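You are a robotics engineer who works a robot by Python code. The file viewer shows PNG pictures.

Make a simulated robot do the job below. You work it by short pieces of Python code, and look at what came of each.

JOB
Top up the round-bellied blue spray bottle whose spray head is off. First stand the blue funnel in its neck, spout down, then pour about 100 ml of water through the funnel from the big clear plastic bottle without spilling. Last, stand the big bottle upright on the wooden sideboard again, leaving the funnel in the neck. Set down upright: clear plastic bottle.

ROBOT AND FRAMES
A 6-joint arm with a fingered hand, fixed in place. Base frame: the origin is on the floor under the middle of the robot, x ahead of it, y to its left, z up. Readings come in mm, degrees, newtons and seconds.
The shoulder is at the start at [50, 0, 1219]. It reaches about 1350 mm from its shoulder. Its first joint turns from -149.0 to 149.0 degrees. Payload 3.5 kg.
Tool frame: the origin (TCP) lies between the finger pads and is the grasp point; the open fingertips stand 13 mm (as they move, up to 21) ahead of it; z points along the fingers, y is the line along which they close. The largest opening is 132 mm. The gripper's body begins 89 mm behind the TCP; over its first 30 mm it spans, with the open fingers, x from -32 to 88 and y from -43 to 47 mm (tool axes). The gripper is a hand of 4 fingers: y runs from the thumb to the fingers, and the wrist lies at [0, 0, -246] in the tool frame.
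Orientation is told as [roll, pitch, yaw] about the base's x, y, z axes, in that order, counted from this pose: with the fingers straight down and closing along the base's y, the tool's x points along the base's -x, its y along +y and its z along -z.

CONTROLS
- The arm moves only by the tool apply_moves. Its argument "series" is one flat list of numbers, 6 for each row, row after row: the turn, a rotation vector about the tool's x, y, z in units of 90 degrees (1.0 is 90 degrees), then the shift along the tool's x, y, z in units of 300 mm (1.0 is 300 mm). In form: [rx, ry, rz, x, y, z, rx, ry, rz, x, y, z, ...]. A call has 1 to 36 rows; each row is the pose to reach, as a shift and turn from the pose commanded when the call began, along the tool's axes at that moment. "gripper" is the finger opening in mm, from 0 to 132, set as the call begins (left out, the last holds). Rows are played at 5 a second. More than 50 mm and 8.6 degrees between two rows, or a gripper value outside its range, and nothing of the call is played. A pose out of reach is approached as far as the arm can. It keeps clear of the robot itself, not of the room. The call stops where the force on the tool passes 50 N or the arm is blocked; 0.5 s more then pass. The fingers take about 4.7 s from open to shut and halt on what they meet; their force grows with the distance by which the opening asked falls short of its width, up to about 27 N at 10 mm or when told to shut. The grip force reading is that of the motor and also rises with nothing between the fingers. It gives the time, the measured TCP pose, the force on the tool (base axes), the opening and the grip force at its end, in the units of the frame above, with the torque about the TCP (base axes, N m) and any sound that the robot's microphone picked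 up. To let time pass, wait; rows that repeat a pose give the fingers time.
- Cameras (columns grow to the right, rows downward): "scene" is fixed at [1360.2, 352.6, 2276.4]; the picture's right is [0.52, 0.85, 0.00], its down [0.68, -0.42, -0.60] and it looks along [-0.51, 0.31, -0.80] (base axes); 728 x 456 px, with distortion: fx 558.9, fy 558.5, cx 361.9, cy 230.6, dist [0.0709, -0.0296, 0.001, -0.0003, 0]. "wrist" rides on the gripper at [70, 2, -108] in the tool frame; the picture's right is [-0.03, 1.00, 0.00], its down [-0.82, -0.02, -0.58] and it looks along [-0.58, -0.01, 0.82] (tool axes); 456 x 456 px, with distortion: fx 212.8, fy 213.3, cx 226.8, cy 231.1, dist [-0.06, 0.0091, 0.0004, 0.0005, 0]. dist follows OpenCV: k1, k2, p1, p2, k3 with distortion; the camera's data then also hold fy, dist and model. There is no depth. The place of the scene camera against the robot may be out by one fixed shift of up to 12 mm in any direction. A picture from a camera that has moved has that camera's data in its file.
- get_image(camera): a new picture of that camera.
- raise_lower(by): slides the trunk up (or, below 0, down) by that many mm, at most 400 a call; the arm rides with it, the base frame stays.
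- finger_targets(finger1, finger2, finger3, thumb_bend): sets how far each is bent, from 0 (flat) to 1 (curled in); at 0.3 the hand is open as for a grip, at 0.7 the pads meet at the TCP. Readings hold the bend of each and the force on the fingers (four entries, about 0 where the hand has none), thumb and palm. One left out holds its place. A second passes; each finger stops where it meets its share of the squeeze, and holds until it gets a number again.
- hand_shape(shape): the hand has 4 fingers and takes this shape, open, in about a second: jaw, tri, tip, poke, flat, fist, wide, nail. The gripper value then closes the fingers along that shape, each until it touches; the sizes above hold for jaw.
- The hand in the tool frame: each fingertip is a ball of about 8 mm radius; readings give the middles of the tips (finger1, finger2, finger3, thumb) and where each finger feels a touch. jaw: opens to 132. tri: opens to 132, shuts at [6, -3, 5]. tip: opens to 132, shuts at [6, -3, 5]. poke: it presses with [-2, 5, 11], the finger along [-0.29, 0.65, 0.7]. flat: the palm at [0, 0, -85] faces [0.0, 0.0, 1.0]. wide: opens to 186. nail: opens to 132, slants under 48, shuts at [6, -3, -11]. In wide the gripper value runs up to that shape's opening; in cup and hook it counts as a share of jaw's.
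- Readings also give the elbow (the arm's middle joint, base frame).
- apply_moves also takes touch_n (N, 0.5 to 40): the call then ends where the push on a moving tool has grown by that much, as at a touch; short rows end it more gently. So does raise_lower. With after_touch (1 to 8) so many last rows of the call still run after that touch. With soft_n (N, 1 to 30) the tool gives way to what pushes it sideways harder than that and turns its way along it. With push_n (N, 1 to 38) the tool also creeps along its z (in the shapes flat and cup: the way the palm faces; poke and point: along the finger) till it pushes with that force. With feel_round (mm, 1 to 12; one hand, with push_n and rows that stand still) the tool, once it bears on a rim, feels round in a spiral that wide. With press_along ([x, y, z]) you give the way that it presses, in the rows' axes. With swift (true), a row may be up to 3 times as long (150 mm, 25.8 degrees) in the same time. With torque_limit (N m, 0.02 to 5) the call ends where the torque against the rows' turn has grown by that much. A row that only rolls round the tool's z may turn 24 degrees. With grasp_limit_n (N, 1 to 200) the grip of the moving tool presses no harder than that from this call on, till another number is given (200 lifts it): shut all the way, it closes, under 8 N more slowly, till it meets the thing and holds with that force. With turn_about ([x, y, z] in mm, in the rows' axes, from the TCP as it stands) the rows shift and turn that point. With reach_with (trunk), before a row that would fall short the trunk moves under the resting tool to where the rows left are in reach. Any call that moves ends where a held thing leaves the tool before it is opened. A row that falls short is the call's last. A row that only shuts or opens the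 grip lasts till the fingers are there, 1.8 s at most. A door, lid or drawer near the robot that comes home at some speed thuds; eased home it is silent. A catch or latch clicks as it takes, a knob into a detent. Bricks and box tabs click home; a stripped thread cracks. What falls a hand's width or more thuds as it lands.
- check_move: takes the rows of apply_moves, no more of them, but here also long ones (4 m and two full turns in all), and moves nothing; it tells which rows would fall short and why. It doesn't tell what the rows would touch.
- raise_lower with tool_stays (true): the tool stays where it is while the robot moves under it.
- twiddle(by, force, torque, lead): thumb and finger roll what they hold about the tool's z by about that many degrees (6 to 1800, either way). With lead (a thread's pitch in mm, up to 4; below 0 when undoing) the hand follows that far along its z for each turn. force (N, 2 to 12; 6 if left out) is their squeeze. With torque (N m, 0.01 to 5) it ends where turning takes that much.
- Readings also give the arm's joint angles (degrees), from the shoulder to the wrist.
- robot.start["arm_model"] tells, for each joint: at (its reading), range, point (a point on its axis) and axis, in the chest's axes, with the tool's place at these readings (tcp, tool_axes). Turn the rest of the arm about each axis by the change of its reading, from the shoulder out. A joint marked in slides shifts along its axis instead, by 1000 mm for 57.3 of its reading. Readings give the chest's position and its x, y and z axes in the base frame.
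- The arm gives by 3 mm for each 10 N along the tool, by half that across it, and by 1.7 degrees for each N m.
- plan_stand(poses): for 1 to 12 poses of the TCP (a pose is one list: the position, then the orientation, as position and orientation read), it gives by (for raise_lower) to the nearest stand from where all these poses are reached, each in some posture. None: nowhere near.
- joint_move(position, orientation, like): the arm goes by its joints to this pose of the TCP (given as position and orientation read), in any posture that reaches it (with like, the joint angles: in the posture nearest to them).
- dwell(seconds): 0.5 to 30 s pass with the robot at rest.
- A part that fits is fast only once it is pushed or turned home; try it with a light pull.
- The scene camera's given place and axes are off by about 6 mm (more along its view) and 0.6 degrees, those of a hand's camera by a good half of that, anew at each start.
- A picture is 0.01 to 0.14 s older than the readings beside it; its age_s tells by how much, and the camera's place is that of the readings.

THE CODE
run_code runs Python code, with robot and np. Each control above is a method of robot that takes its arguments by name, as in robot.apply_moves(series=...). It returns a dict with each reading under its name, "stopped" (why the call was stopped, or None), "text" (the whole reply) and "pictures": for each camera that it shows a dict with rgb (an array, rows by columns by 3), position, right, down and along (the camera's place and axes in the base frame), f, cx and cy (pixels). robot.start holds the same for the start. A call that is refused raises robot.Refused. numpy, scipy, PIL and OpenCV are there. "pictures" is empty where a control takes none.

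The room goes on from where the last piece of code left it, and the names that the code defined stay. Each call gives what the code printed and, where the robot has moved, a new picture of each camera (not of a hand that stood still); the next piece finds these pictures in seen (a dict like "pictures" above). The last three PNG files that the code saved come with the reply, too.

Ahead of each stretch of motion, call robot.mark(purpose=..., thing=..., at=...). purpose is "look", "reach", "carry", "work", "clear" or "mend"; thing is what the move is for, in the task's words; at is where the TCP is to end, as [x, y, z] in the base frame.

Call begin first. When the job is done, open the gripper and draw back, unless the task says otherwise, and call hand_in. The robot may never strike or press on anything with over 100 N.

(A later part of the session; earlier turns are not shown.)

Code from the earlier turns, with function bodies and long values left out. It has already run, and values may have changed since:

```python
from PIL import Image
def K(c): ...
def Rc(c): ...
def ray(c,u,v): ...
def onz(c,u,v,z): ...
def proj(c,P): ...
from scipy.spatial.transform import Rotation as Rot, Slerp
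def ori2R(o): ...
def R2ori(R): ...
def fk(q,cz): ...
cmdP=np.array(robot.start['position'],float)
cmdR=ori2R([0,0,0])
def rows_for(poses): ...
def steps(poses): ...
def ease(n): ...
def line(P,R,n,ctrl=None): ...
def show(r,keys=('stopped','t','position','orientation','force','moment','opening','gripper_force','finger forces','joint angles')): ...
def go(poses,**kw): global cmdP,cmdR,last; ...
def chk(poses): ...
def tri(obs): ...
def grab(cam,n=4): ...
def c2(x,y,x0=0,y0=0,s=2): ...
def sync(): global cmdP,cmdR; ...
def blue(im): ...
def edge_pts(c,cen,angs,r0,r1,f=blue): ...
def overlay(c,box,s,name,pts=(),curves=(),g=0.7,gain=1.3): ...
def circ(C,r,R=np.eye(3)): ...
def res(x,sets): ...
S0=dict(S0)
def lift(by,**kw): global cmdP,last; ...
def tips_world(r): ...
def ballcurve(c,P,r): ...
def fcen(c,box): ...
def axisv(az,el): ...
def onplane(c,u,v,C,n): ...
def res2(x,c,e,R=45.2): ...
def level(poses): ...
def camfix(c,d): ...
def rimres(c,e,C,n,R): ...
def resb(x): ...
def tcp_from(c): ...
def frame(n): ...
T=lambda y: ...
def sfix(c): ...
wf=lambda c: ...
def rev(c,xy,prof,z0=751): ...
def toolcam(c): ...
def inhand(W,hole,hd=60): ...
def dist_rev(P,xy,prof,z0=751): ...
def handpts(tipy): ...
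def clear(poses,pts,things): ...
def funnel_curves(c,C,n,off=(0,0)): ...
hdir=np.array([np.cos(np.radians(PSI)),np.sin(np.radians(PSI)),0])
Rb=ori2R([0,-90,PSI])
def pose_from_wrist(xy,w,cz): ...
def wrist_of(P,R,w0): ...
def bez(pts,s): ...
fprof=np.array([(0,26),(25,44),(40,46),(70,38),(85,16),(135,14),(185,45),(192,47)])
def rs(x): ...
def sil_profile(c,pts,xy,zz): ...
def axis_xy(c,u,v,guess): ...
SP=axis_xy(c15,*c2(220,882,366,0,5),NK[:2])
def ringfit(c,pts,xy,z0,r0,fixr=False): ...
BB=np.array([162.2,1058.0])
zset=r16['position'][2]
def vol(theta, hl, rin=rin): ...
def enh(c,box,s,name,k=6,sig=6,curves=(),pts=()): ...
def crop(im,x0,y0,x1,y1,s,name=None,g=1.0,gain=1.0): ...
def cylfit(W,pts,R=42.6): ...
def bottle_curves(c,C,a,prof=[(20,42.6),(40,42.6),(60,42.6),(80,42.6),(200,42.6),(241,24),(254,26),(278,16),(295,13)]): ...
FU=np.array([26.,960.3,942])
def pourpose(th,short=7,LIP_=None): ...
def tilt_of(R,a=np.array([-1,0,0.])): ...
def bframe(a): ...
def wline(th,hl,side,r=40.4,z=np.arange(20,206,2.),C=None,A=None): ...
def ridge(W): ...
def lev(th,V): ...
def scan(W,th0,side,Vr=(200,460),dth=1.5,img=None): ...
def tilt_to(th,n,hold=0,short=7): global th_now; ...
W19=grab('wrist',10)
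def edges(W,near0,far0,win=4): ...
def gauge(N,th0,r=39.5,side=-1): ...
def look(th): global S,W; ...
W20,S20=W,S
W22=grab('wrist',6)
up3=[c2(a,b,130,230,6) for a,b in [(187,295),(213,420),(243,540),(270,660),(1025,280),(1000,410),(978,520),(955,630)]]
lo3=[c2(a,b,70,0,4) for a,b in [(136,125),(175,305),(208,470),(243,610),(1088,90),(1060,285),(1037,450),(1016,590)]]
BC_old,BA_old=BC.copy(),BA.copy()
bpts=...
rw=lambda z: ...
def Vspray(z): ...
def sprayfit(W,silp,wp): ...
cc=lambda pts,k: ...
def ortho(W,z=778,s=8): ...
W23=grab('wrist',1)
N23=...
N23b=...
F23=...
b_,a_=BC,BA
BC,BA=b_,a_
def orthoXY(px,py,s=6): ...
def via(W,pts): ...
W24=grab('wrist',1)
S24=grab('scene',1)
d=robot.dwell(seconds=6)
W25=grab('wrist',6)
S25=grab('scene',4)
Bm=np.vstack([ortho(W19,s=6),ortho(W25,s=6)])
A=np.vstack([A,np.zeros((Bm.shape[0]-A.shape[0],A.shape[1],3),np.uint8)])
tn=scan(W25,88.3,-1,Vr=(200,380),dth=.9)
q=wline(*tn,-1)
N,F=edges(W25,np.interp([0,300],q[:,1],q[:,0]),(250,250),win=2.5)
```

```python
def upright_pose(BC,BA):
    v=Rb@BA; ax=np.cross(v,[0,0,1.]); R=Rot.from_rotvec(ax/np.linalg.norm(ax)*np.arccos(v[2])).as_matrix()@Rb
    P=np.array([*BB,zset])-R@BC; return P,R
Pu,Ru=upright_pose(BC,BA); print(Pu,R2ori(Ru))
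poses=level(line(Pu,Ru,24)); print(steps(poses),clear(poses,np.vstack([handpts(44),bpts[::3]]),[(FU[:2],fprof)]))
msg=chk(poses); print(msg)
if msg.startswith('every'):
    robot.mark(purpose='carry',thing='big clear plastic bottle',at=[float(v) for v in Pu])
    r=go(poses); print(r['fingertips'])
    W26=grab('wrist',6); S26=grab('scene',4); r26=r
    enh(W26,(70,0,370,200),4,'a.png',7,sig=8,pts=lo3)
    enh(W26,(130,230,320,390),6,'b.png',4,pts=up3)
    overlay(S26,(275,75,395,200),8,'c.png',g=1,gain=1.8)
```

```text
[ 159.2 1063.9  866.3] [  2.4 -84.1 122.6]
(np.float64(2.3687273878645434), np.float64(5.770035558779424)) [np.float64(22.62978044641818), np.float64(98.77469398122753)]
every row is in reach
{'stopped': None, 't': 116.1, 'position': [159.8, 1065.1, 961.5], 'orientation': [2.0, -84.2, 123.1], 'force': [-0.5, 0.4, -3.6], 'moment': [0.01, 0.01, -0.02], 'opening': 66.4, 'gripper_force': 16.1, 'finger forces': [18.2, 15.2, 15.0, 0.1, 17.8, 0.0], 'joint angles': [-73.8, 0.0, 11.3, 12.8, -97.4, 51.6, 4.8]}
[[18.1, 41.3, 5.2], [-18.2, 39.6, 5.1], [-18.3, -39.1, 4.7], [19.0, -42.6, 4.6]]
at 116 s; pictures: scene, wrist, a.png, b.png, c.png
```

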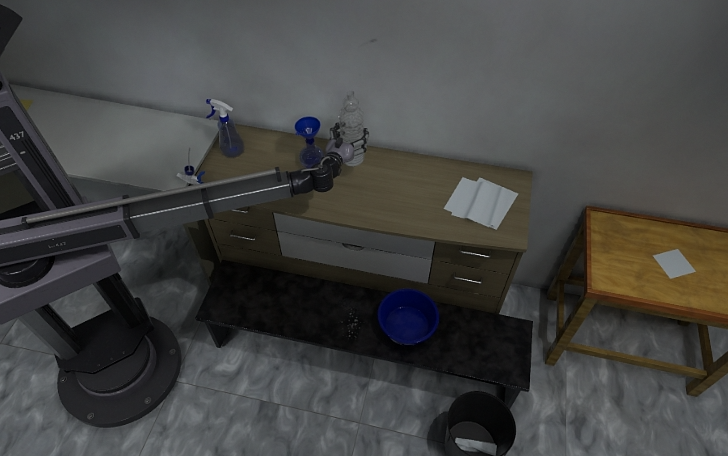

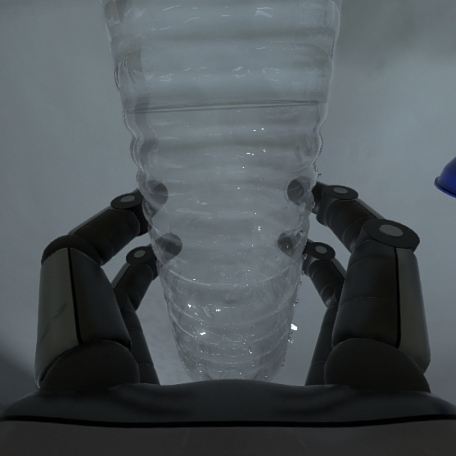

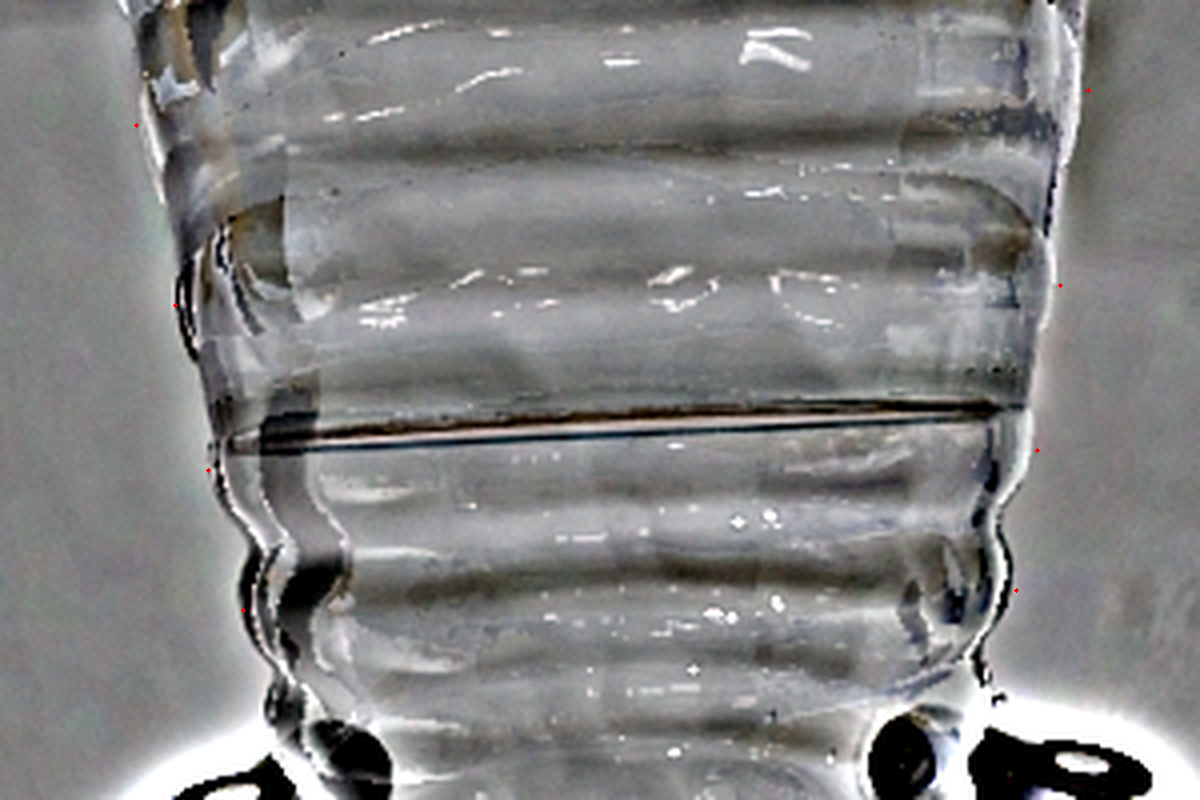

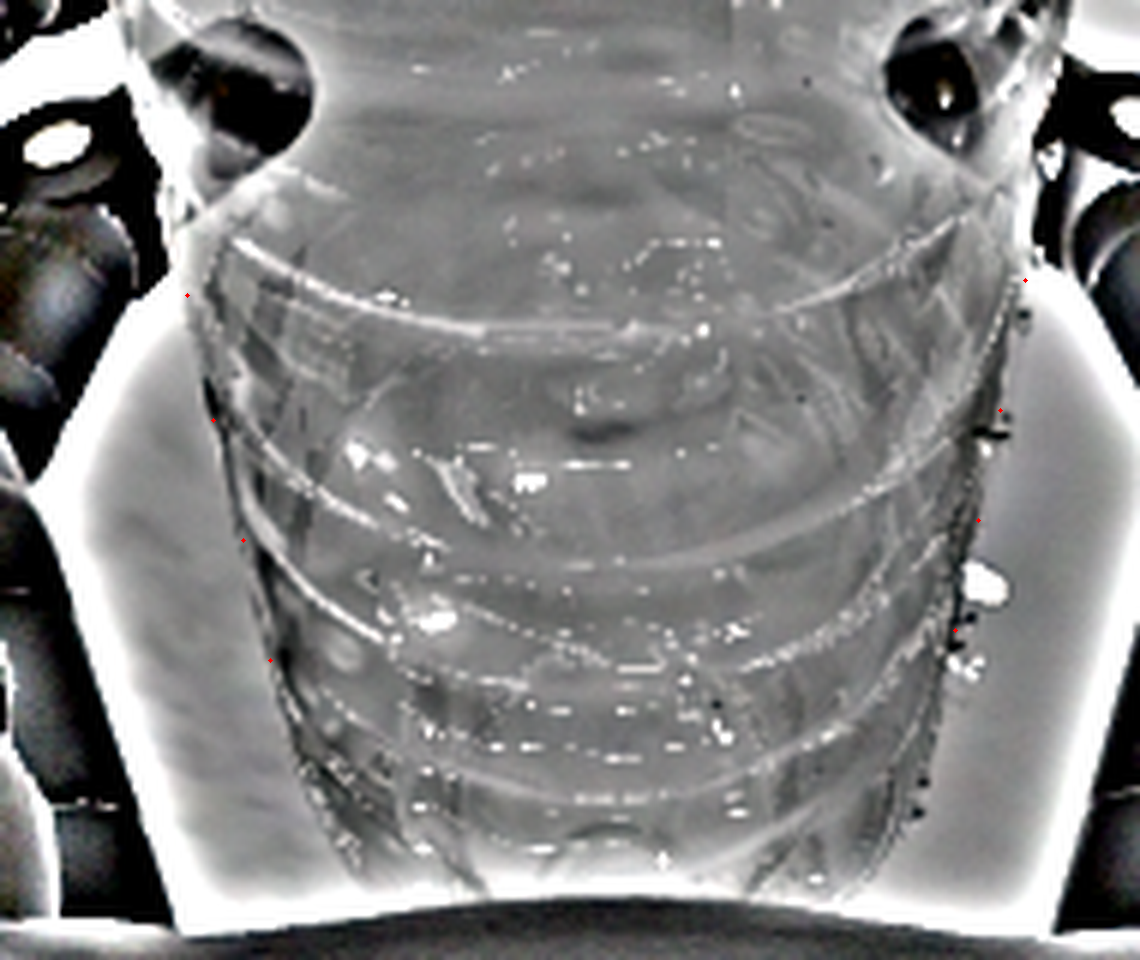

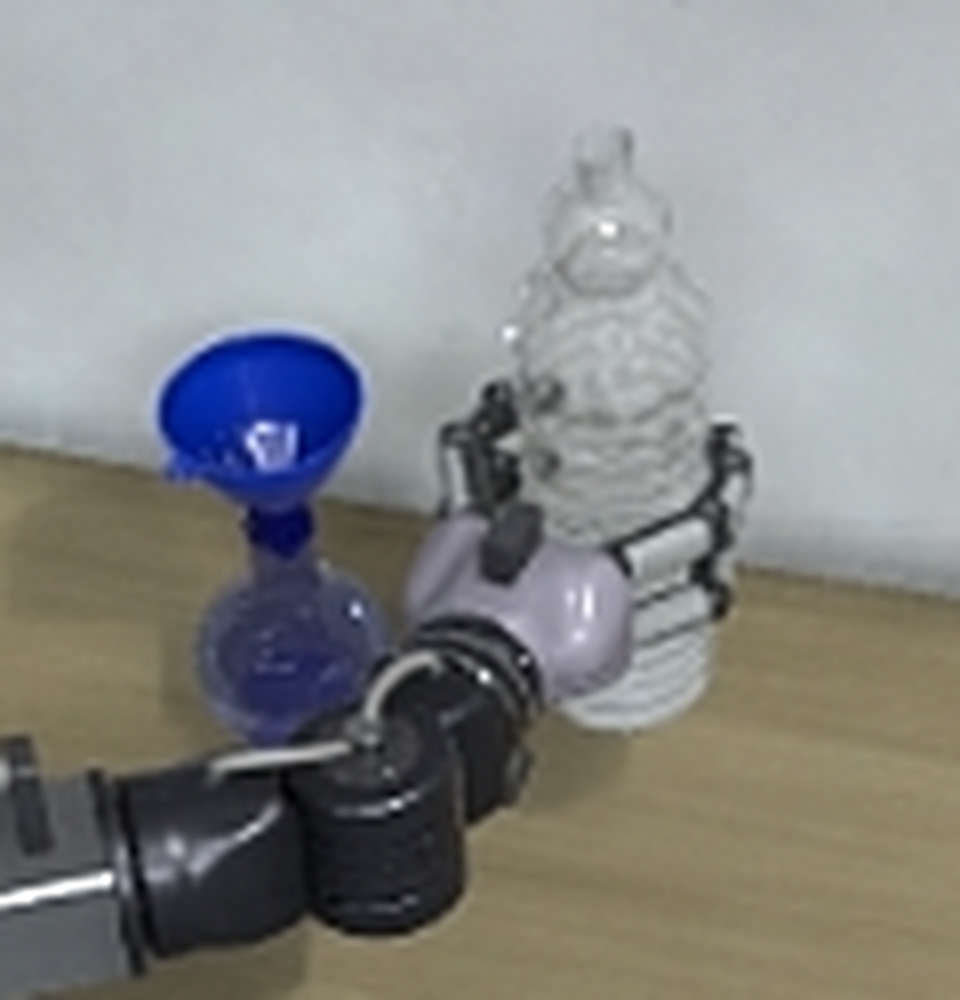

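```python
lift(-78)
r=lift(-28,touch_n=2.5)
W27=grab('wrist',4); S27=grab('scene',4); r27=r
overlay(W27,(0,0,456,456),2,'a.png',lo3+up3,rev(wf(W27),BB,[(20,42.6),(56,40.4),(200,42.6)]))
overlay(S27,(275,95,395,200),8,'c.png',[],rev(sfix(S27),BB,[(5,41),(295,13)]),g=1,gain=1.8)
```

```text
{'stopped': None, 't': 117.3, 'position': [160.7, 1065.7, 883.1], 'orientation': [2.2, -84.2, 123.0], 'force': [0.2, 0.0, -3.2], 'moment': [0.06, 0.04, 0.0], 'opening': 66.4, 'gripper_force': 16.5, 'finger forces': [18.1, 15.0, 14.8, 0.0, 17.8, 0.0], 'joint angles': [-73.8, 0.0, 11.3, 12.8, -97.4, 51.6, 4.8]}
t: 119.1
position: [160.4, 1063.7, 870.8]
orientation: [2.2, -84.1, 123.1]
force: [0.7, 0.2, -3.1]
moment: [0.0, 0.01, 0.03]
opening: 66.4
gripper_force: 16.4
shape: jaw
bend: [0.5, 0.51, 0.51, 0.49]
finger forces: [17.7, 15.2, 14.8, 0.1, 17.9, 0.0]
fingertips: [[18.1, 41.3, 5.2], [-17.9, 39.4, 5.2], [-18.3, -39.1, 4.7], [19.0, -42.6, 4.6]]
touch: [[18.6, 36.1, 5.1], [-17.7, 36.5, 0.9], [-18.0, -35.8, 2.9], [18.7, -38.9, -0.5]]
joint angles: [-73.8, 0.0, 11.3, 12.8, -97.6, 51.7, 4.9]
elbow: [275.2, 767.7, 893.7]
trunk travel left (down, up): [-559.0, 411.0]
chest position: [0.2, -0.1, 895.1]
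chest axes: [[1.0, 0.0, 0.0], [0.0, 1.0, -0.0001], [0.0, 0.0001, 1.0]]
stopped: the force on the tool changed by as much as was asked; the commanded pose is now the measured one
{'stopped': 'the force on the tool changed by as much as was asked; the commanded pose is now the measured one', 't': 119.1, 'position': [160.4, 1063.7, 870.8], 'orientation': [2.2, -84.1, 123.1], 'force': [0.7, 0.2, -3.1], 'moment': [0.0, 0.01, 0.03], 'opening': 66.4, 'gripper_force': 16.4, 'finger forces': [17.7, 15.2, 14.8, 0.1, 17.9, 0.0], 'joint angles': [-73.8, 0.0, 11.3, 12.8, -97.6, 51.7, 4.9]}
at 119 s; pictures: scene, wrist, a.png, c.png
```

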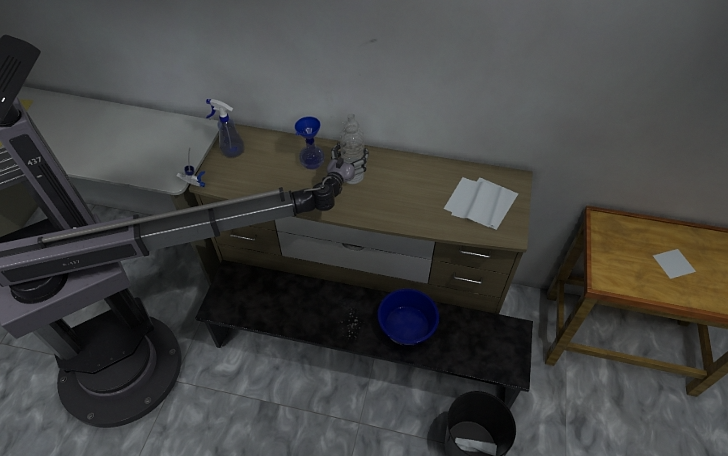

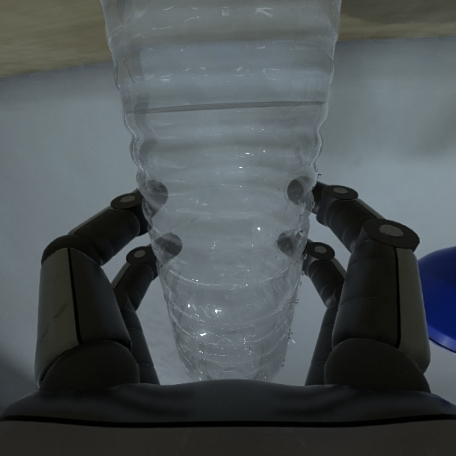

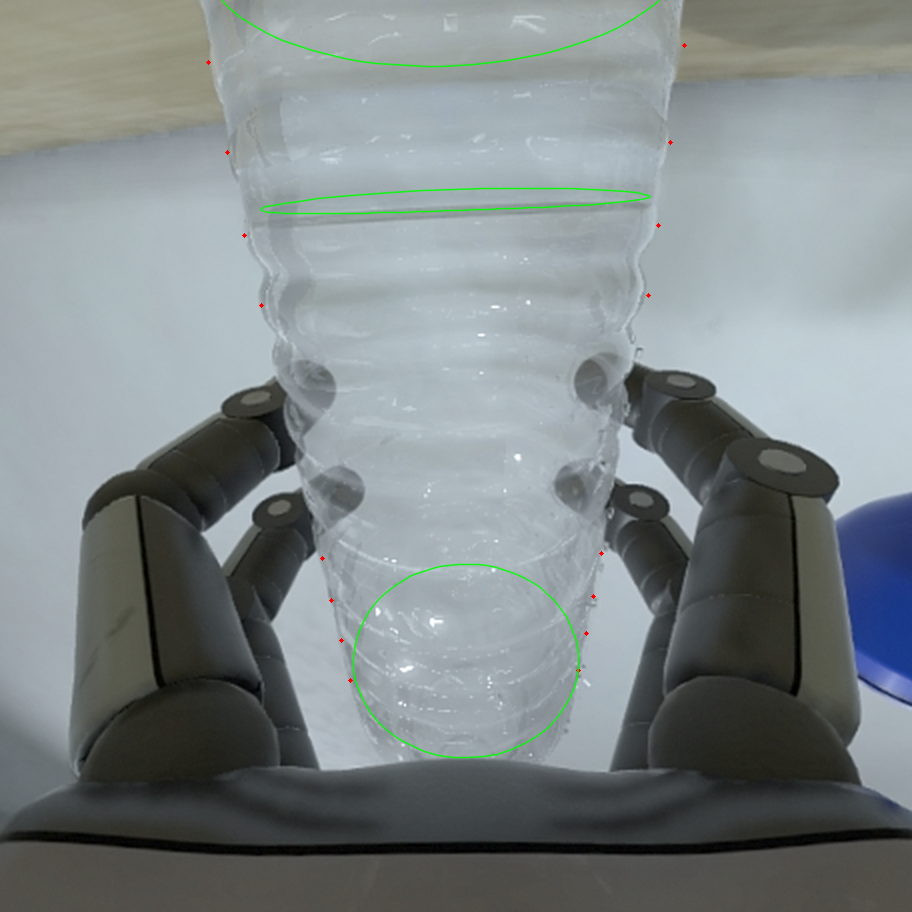

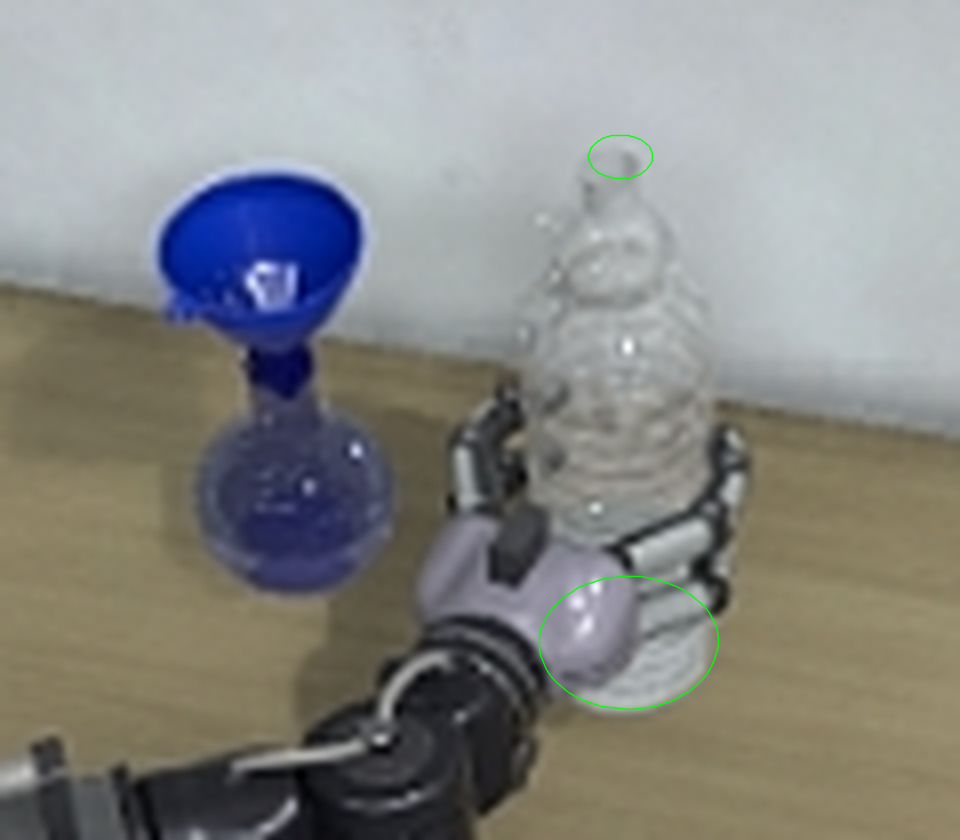

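```python
r=lift(-2.5); print(r['chest position'],r['fingertips'])
```

```text
{'stopped': None, 't': 119.8, 'position': [159.0, 1064.4, 868.5], 'orientation': [2.3, -84.2, 122.9], 'force': [-1.1, 2.1, 6.7], 'moment': [-0.07, -0.1, 0.01], 'opening': 66.4, 'gripper_force': 16.4, 'finger forces': [17.3, 16.5, 16.1, 0.1, 17.8, 0.1], 'joint angles': [-73.8, 0.0, 11.3, 12.8, -97.5, 51.6, 4.9]}
[-0.1, 0.0, 892.0] [[18.1, 41.3, 5.2], [-18.4, 40.2, 5.4], [-18.3, -39.1, 4.7], [19.0, -42.6, 4.6]]
at 120 s; pictures: scene, wrist
```

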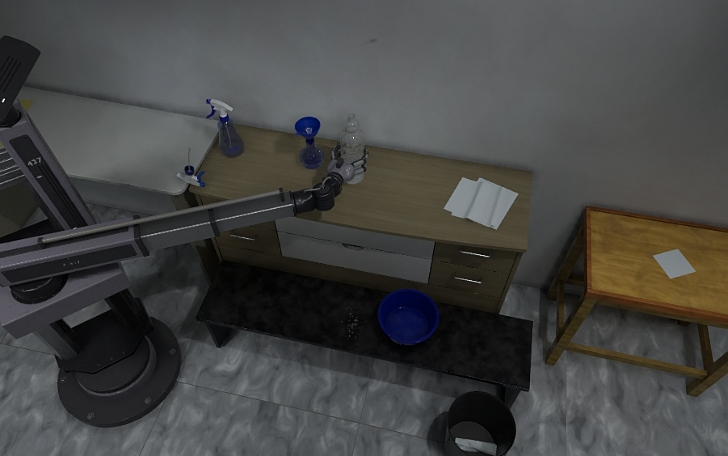

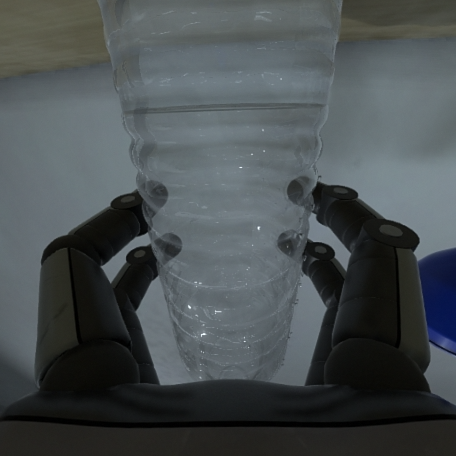

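```python
Pend=cmdP-140*hdir
robot.mark(purpose='clear',thing='big clear plastic bottle',at=[float(v) for v in Pend])
r=go([(cmdP,cmdR)],gripper=132)
if r['opening']>110:
    poses=level(line(Pend,cmdR,11)); go(poses)
W28=grab('wrist',6); S28=grab('scene',6); r28=last
overlay(W28,(0,0,456,456),2,'a.png',[],rev(wf(W28),BB,[(56,40.4),(75,40.4),(295,13)]))
overlay(W28,(326,0,456,240),4,'b.png',g=1,gain=1.8)
Image.fromarray(np.hstack([np.array(crop(S_['rgb'],280,105,380,200,7,None,0.9,1.8)) for S_ in (S0,S28)])).save('c.png')
```

```text
{'stopped': None, 't': 121.9, 'position': [159.9, 1065.3, 867.4], 'orientation': [2.3, -84.1, 122.8], 'force': [0.6, -0.3, 0.0], 'moment': [0.01, 0.0, 0.01], 'opening': 131.2, 'gripper_force': 0.1, 'finger forces': [0.0, 0.0, 0.0, 0.0, 0.0, 0.0], 'joint angles': [-73.8, 0.0, 11.3, 12.8, -97.5, 51.6, 4.9]}
{'stopped': None, 't': 124.4, 'position': [240.1, 949.0, 867.9], 'orientation': [2.3, -84.1, 122.8], 'force': [-0.5, -0.8, -0.5], 'moment': [0.0, 0.01, 0.01], 'opening': 131.5, 'gripper_force': 0.0, 'finger forces': [0.0, 0.0, 0.1, 0.1, 0.0, 0.0], 'joint angles': [-66.2, 0.0, 9.0, 10.4, -96.9, 59.2, 3.8]}
at 124 s; pictures: scene, wrist, a.png, b.png, c.png
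```

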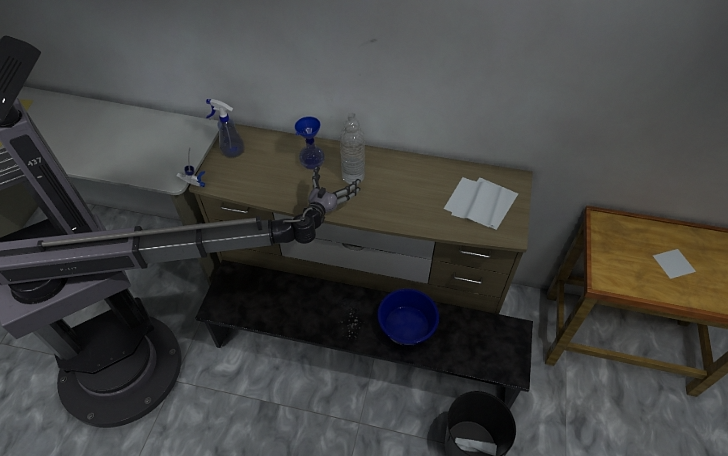

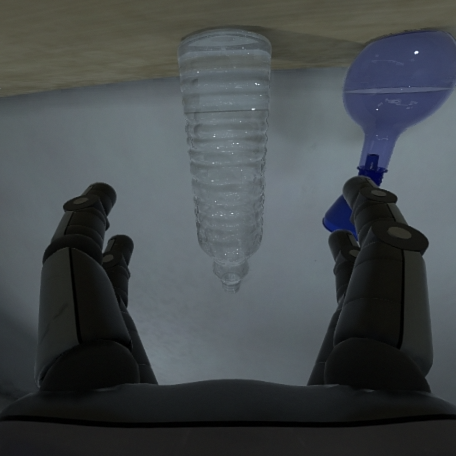

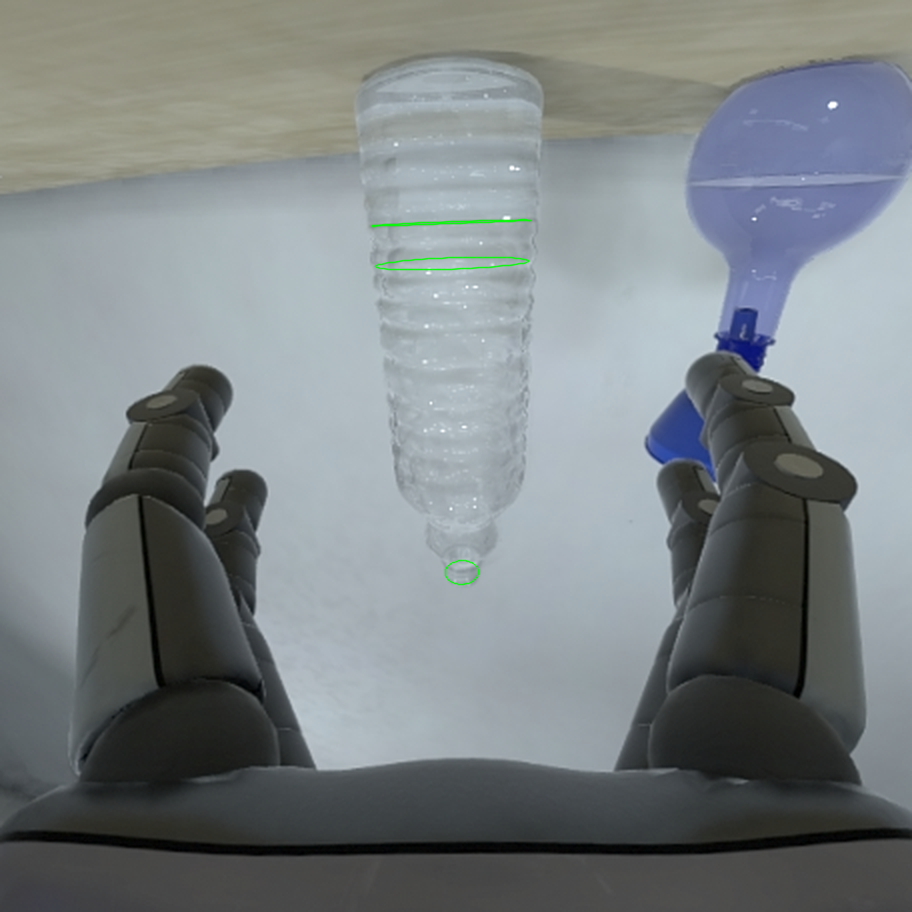

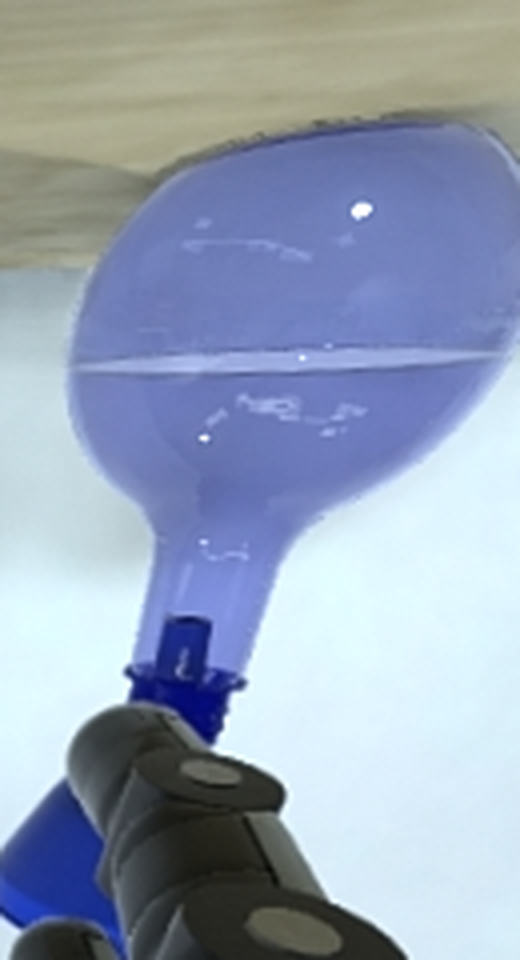

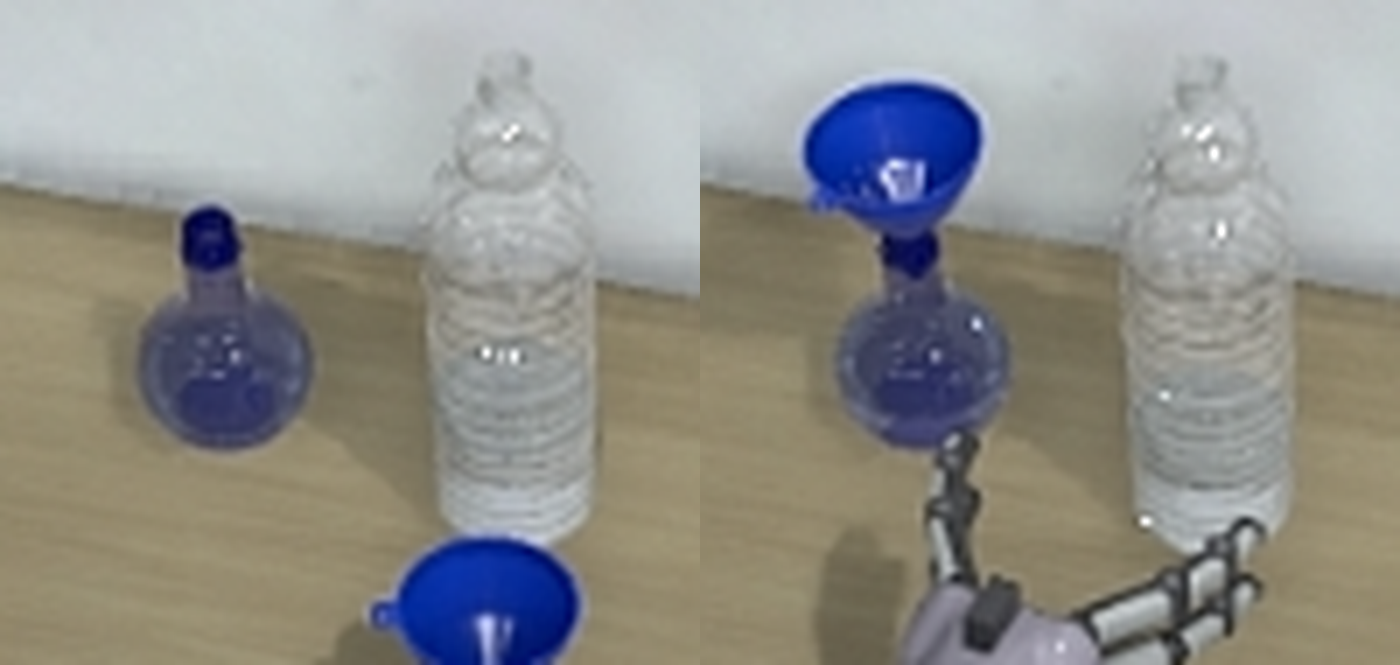

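```python
wl2=[c2(a,b,326,0,4) for a,b in [(78,368),(160,356),(250,348),(350,345),(450,348),(503,355),(430,365),(330,371),(230,374),(140,373)]]
rf=ringfit(wf(W28),wl2,SP,791,44); print(rf,'ml added',Vspray(rf[0][0]),'ml out',np.pi*40.4**2*(74.7-56)/1000)
a=S0['rgb']; b=S28['rgb']*a.mean()/S28['rgb'].mean()
crop(np.clip(128+4*(b-a),0,255),140,70,728,456,2,'a.png')
```

```text
(array([790.6,  45.1]), np.float64(0.43150149068118515)) ml added 93.48321275585616 ml out 95.8857808845343
at 124 s; pictures: a.png
```

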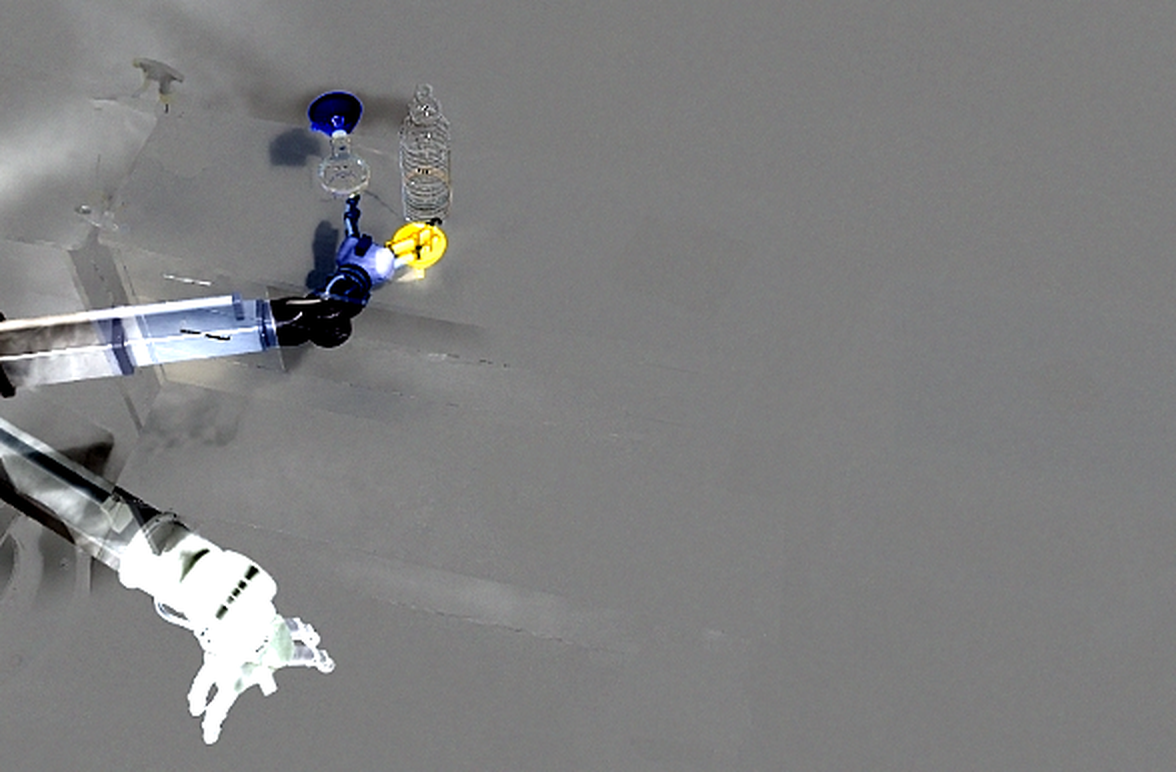

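Request:
hand_in()

```text
Handed in.
```

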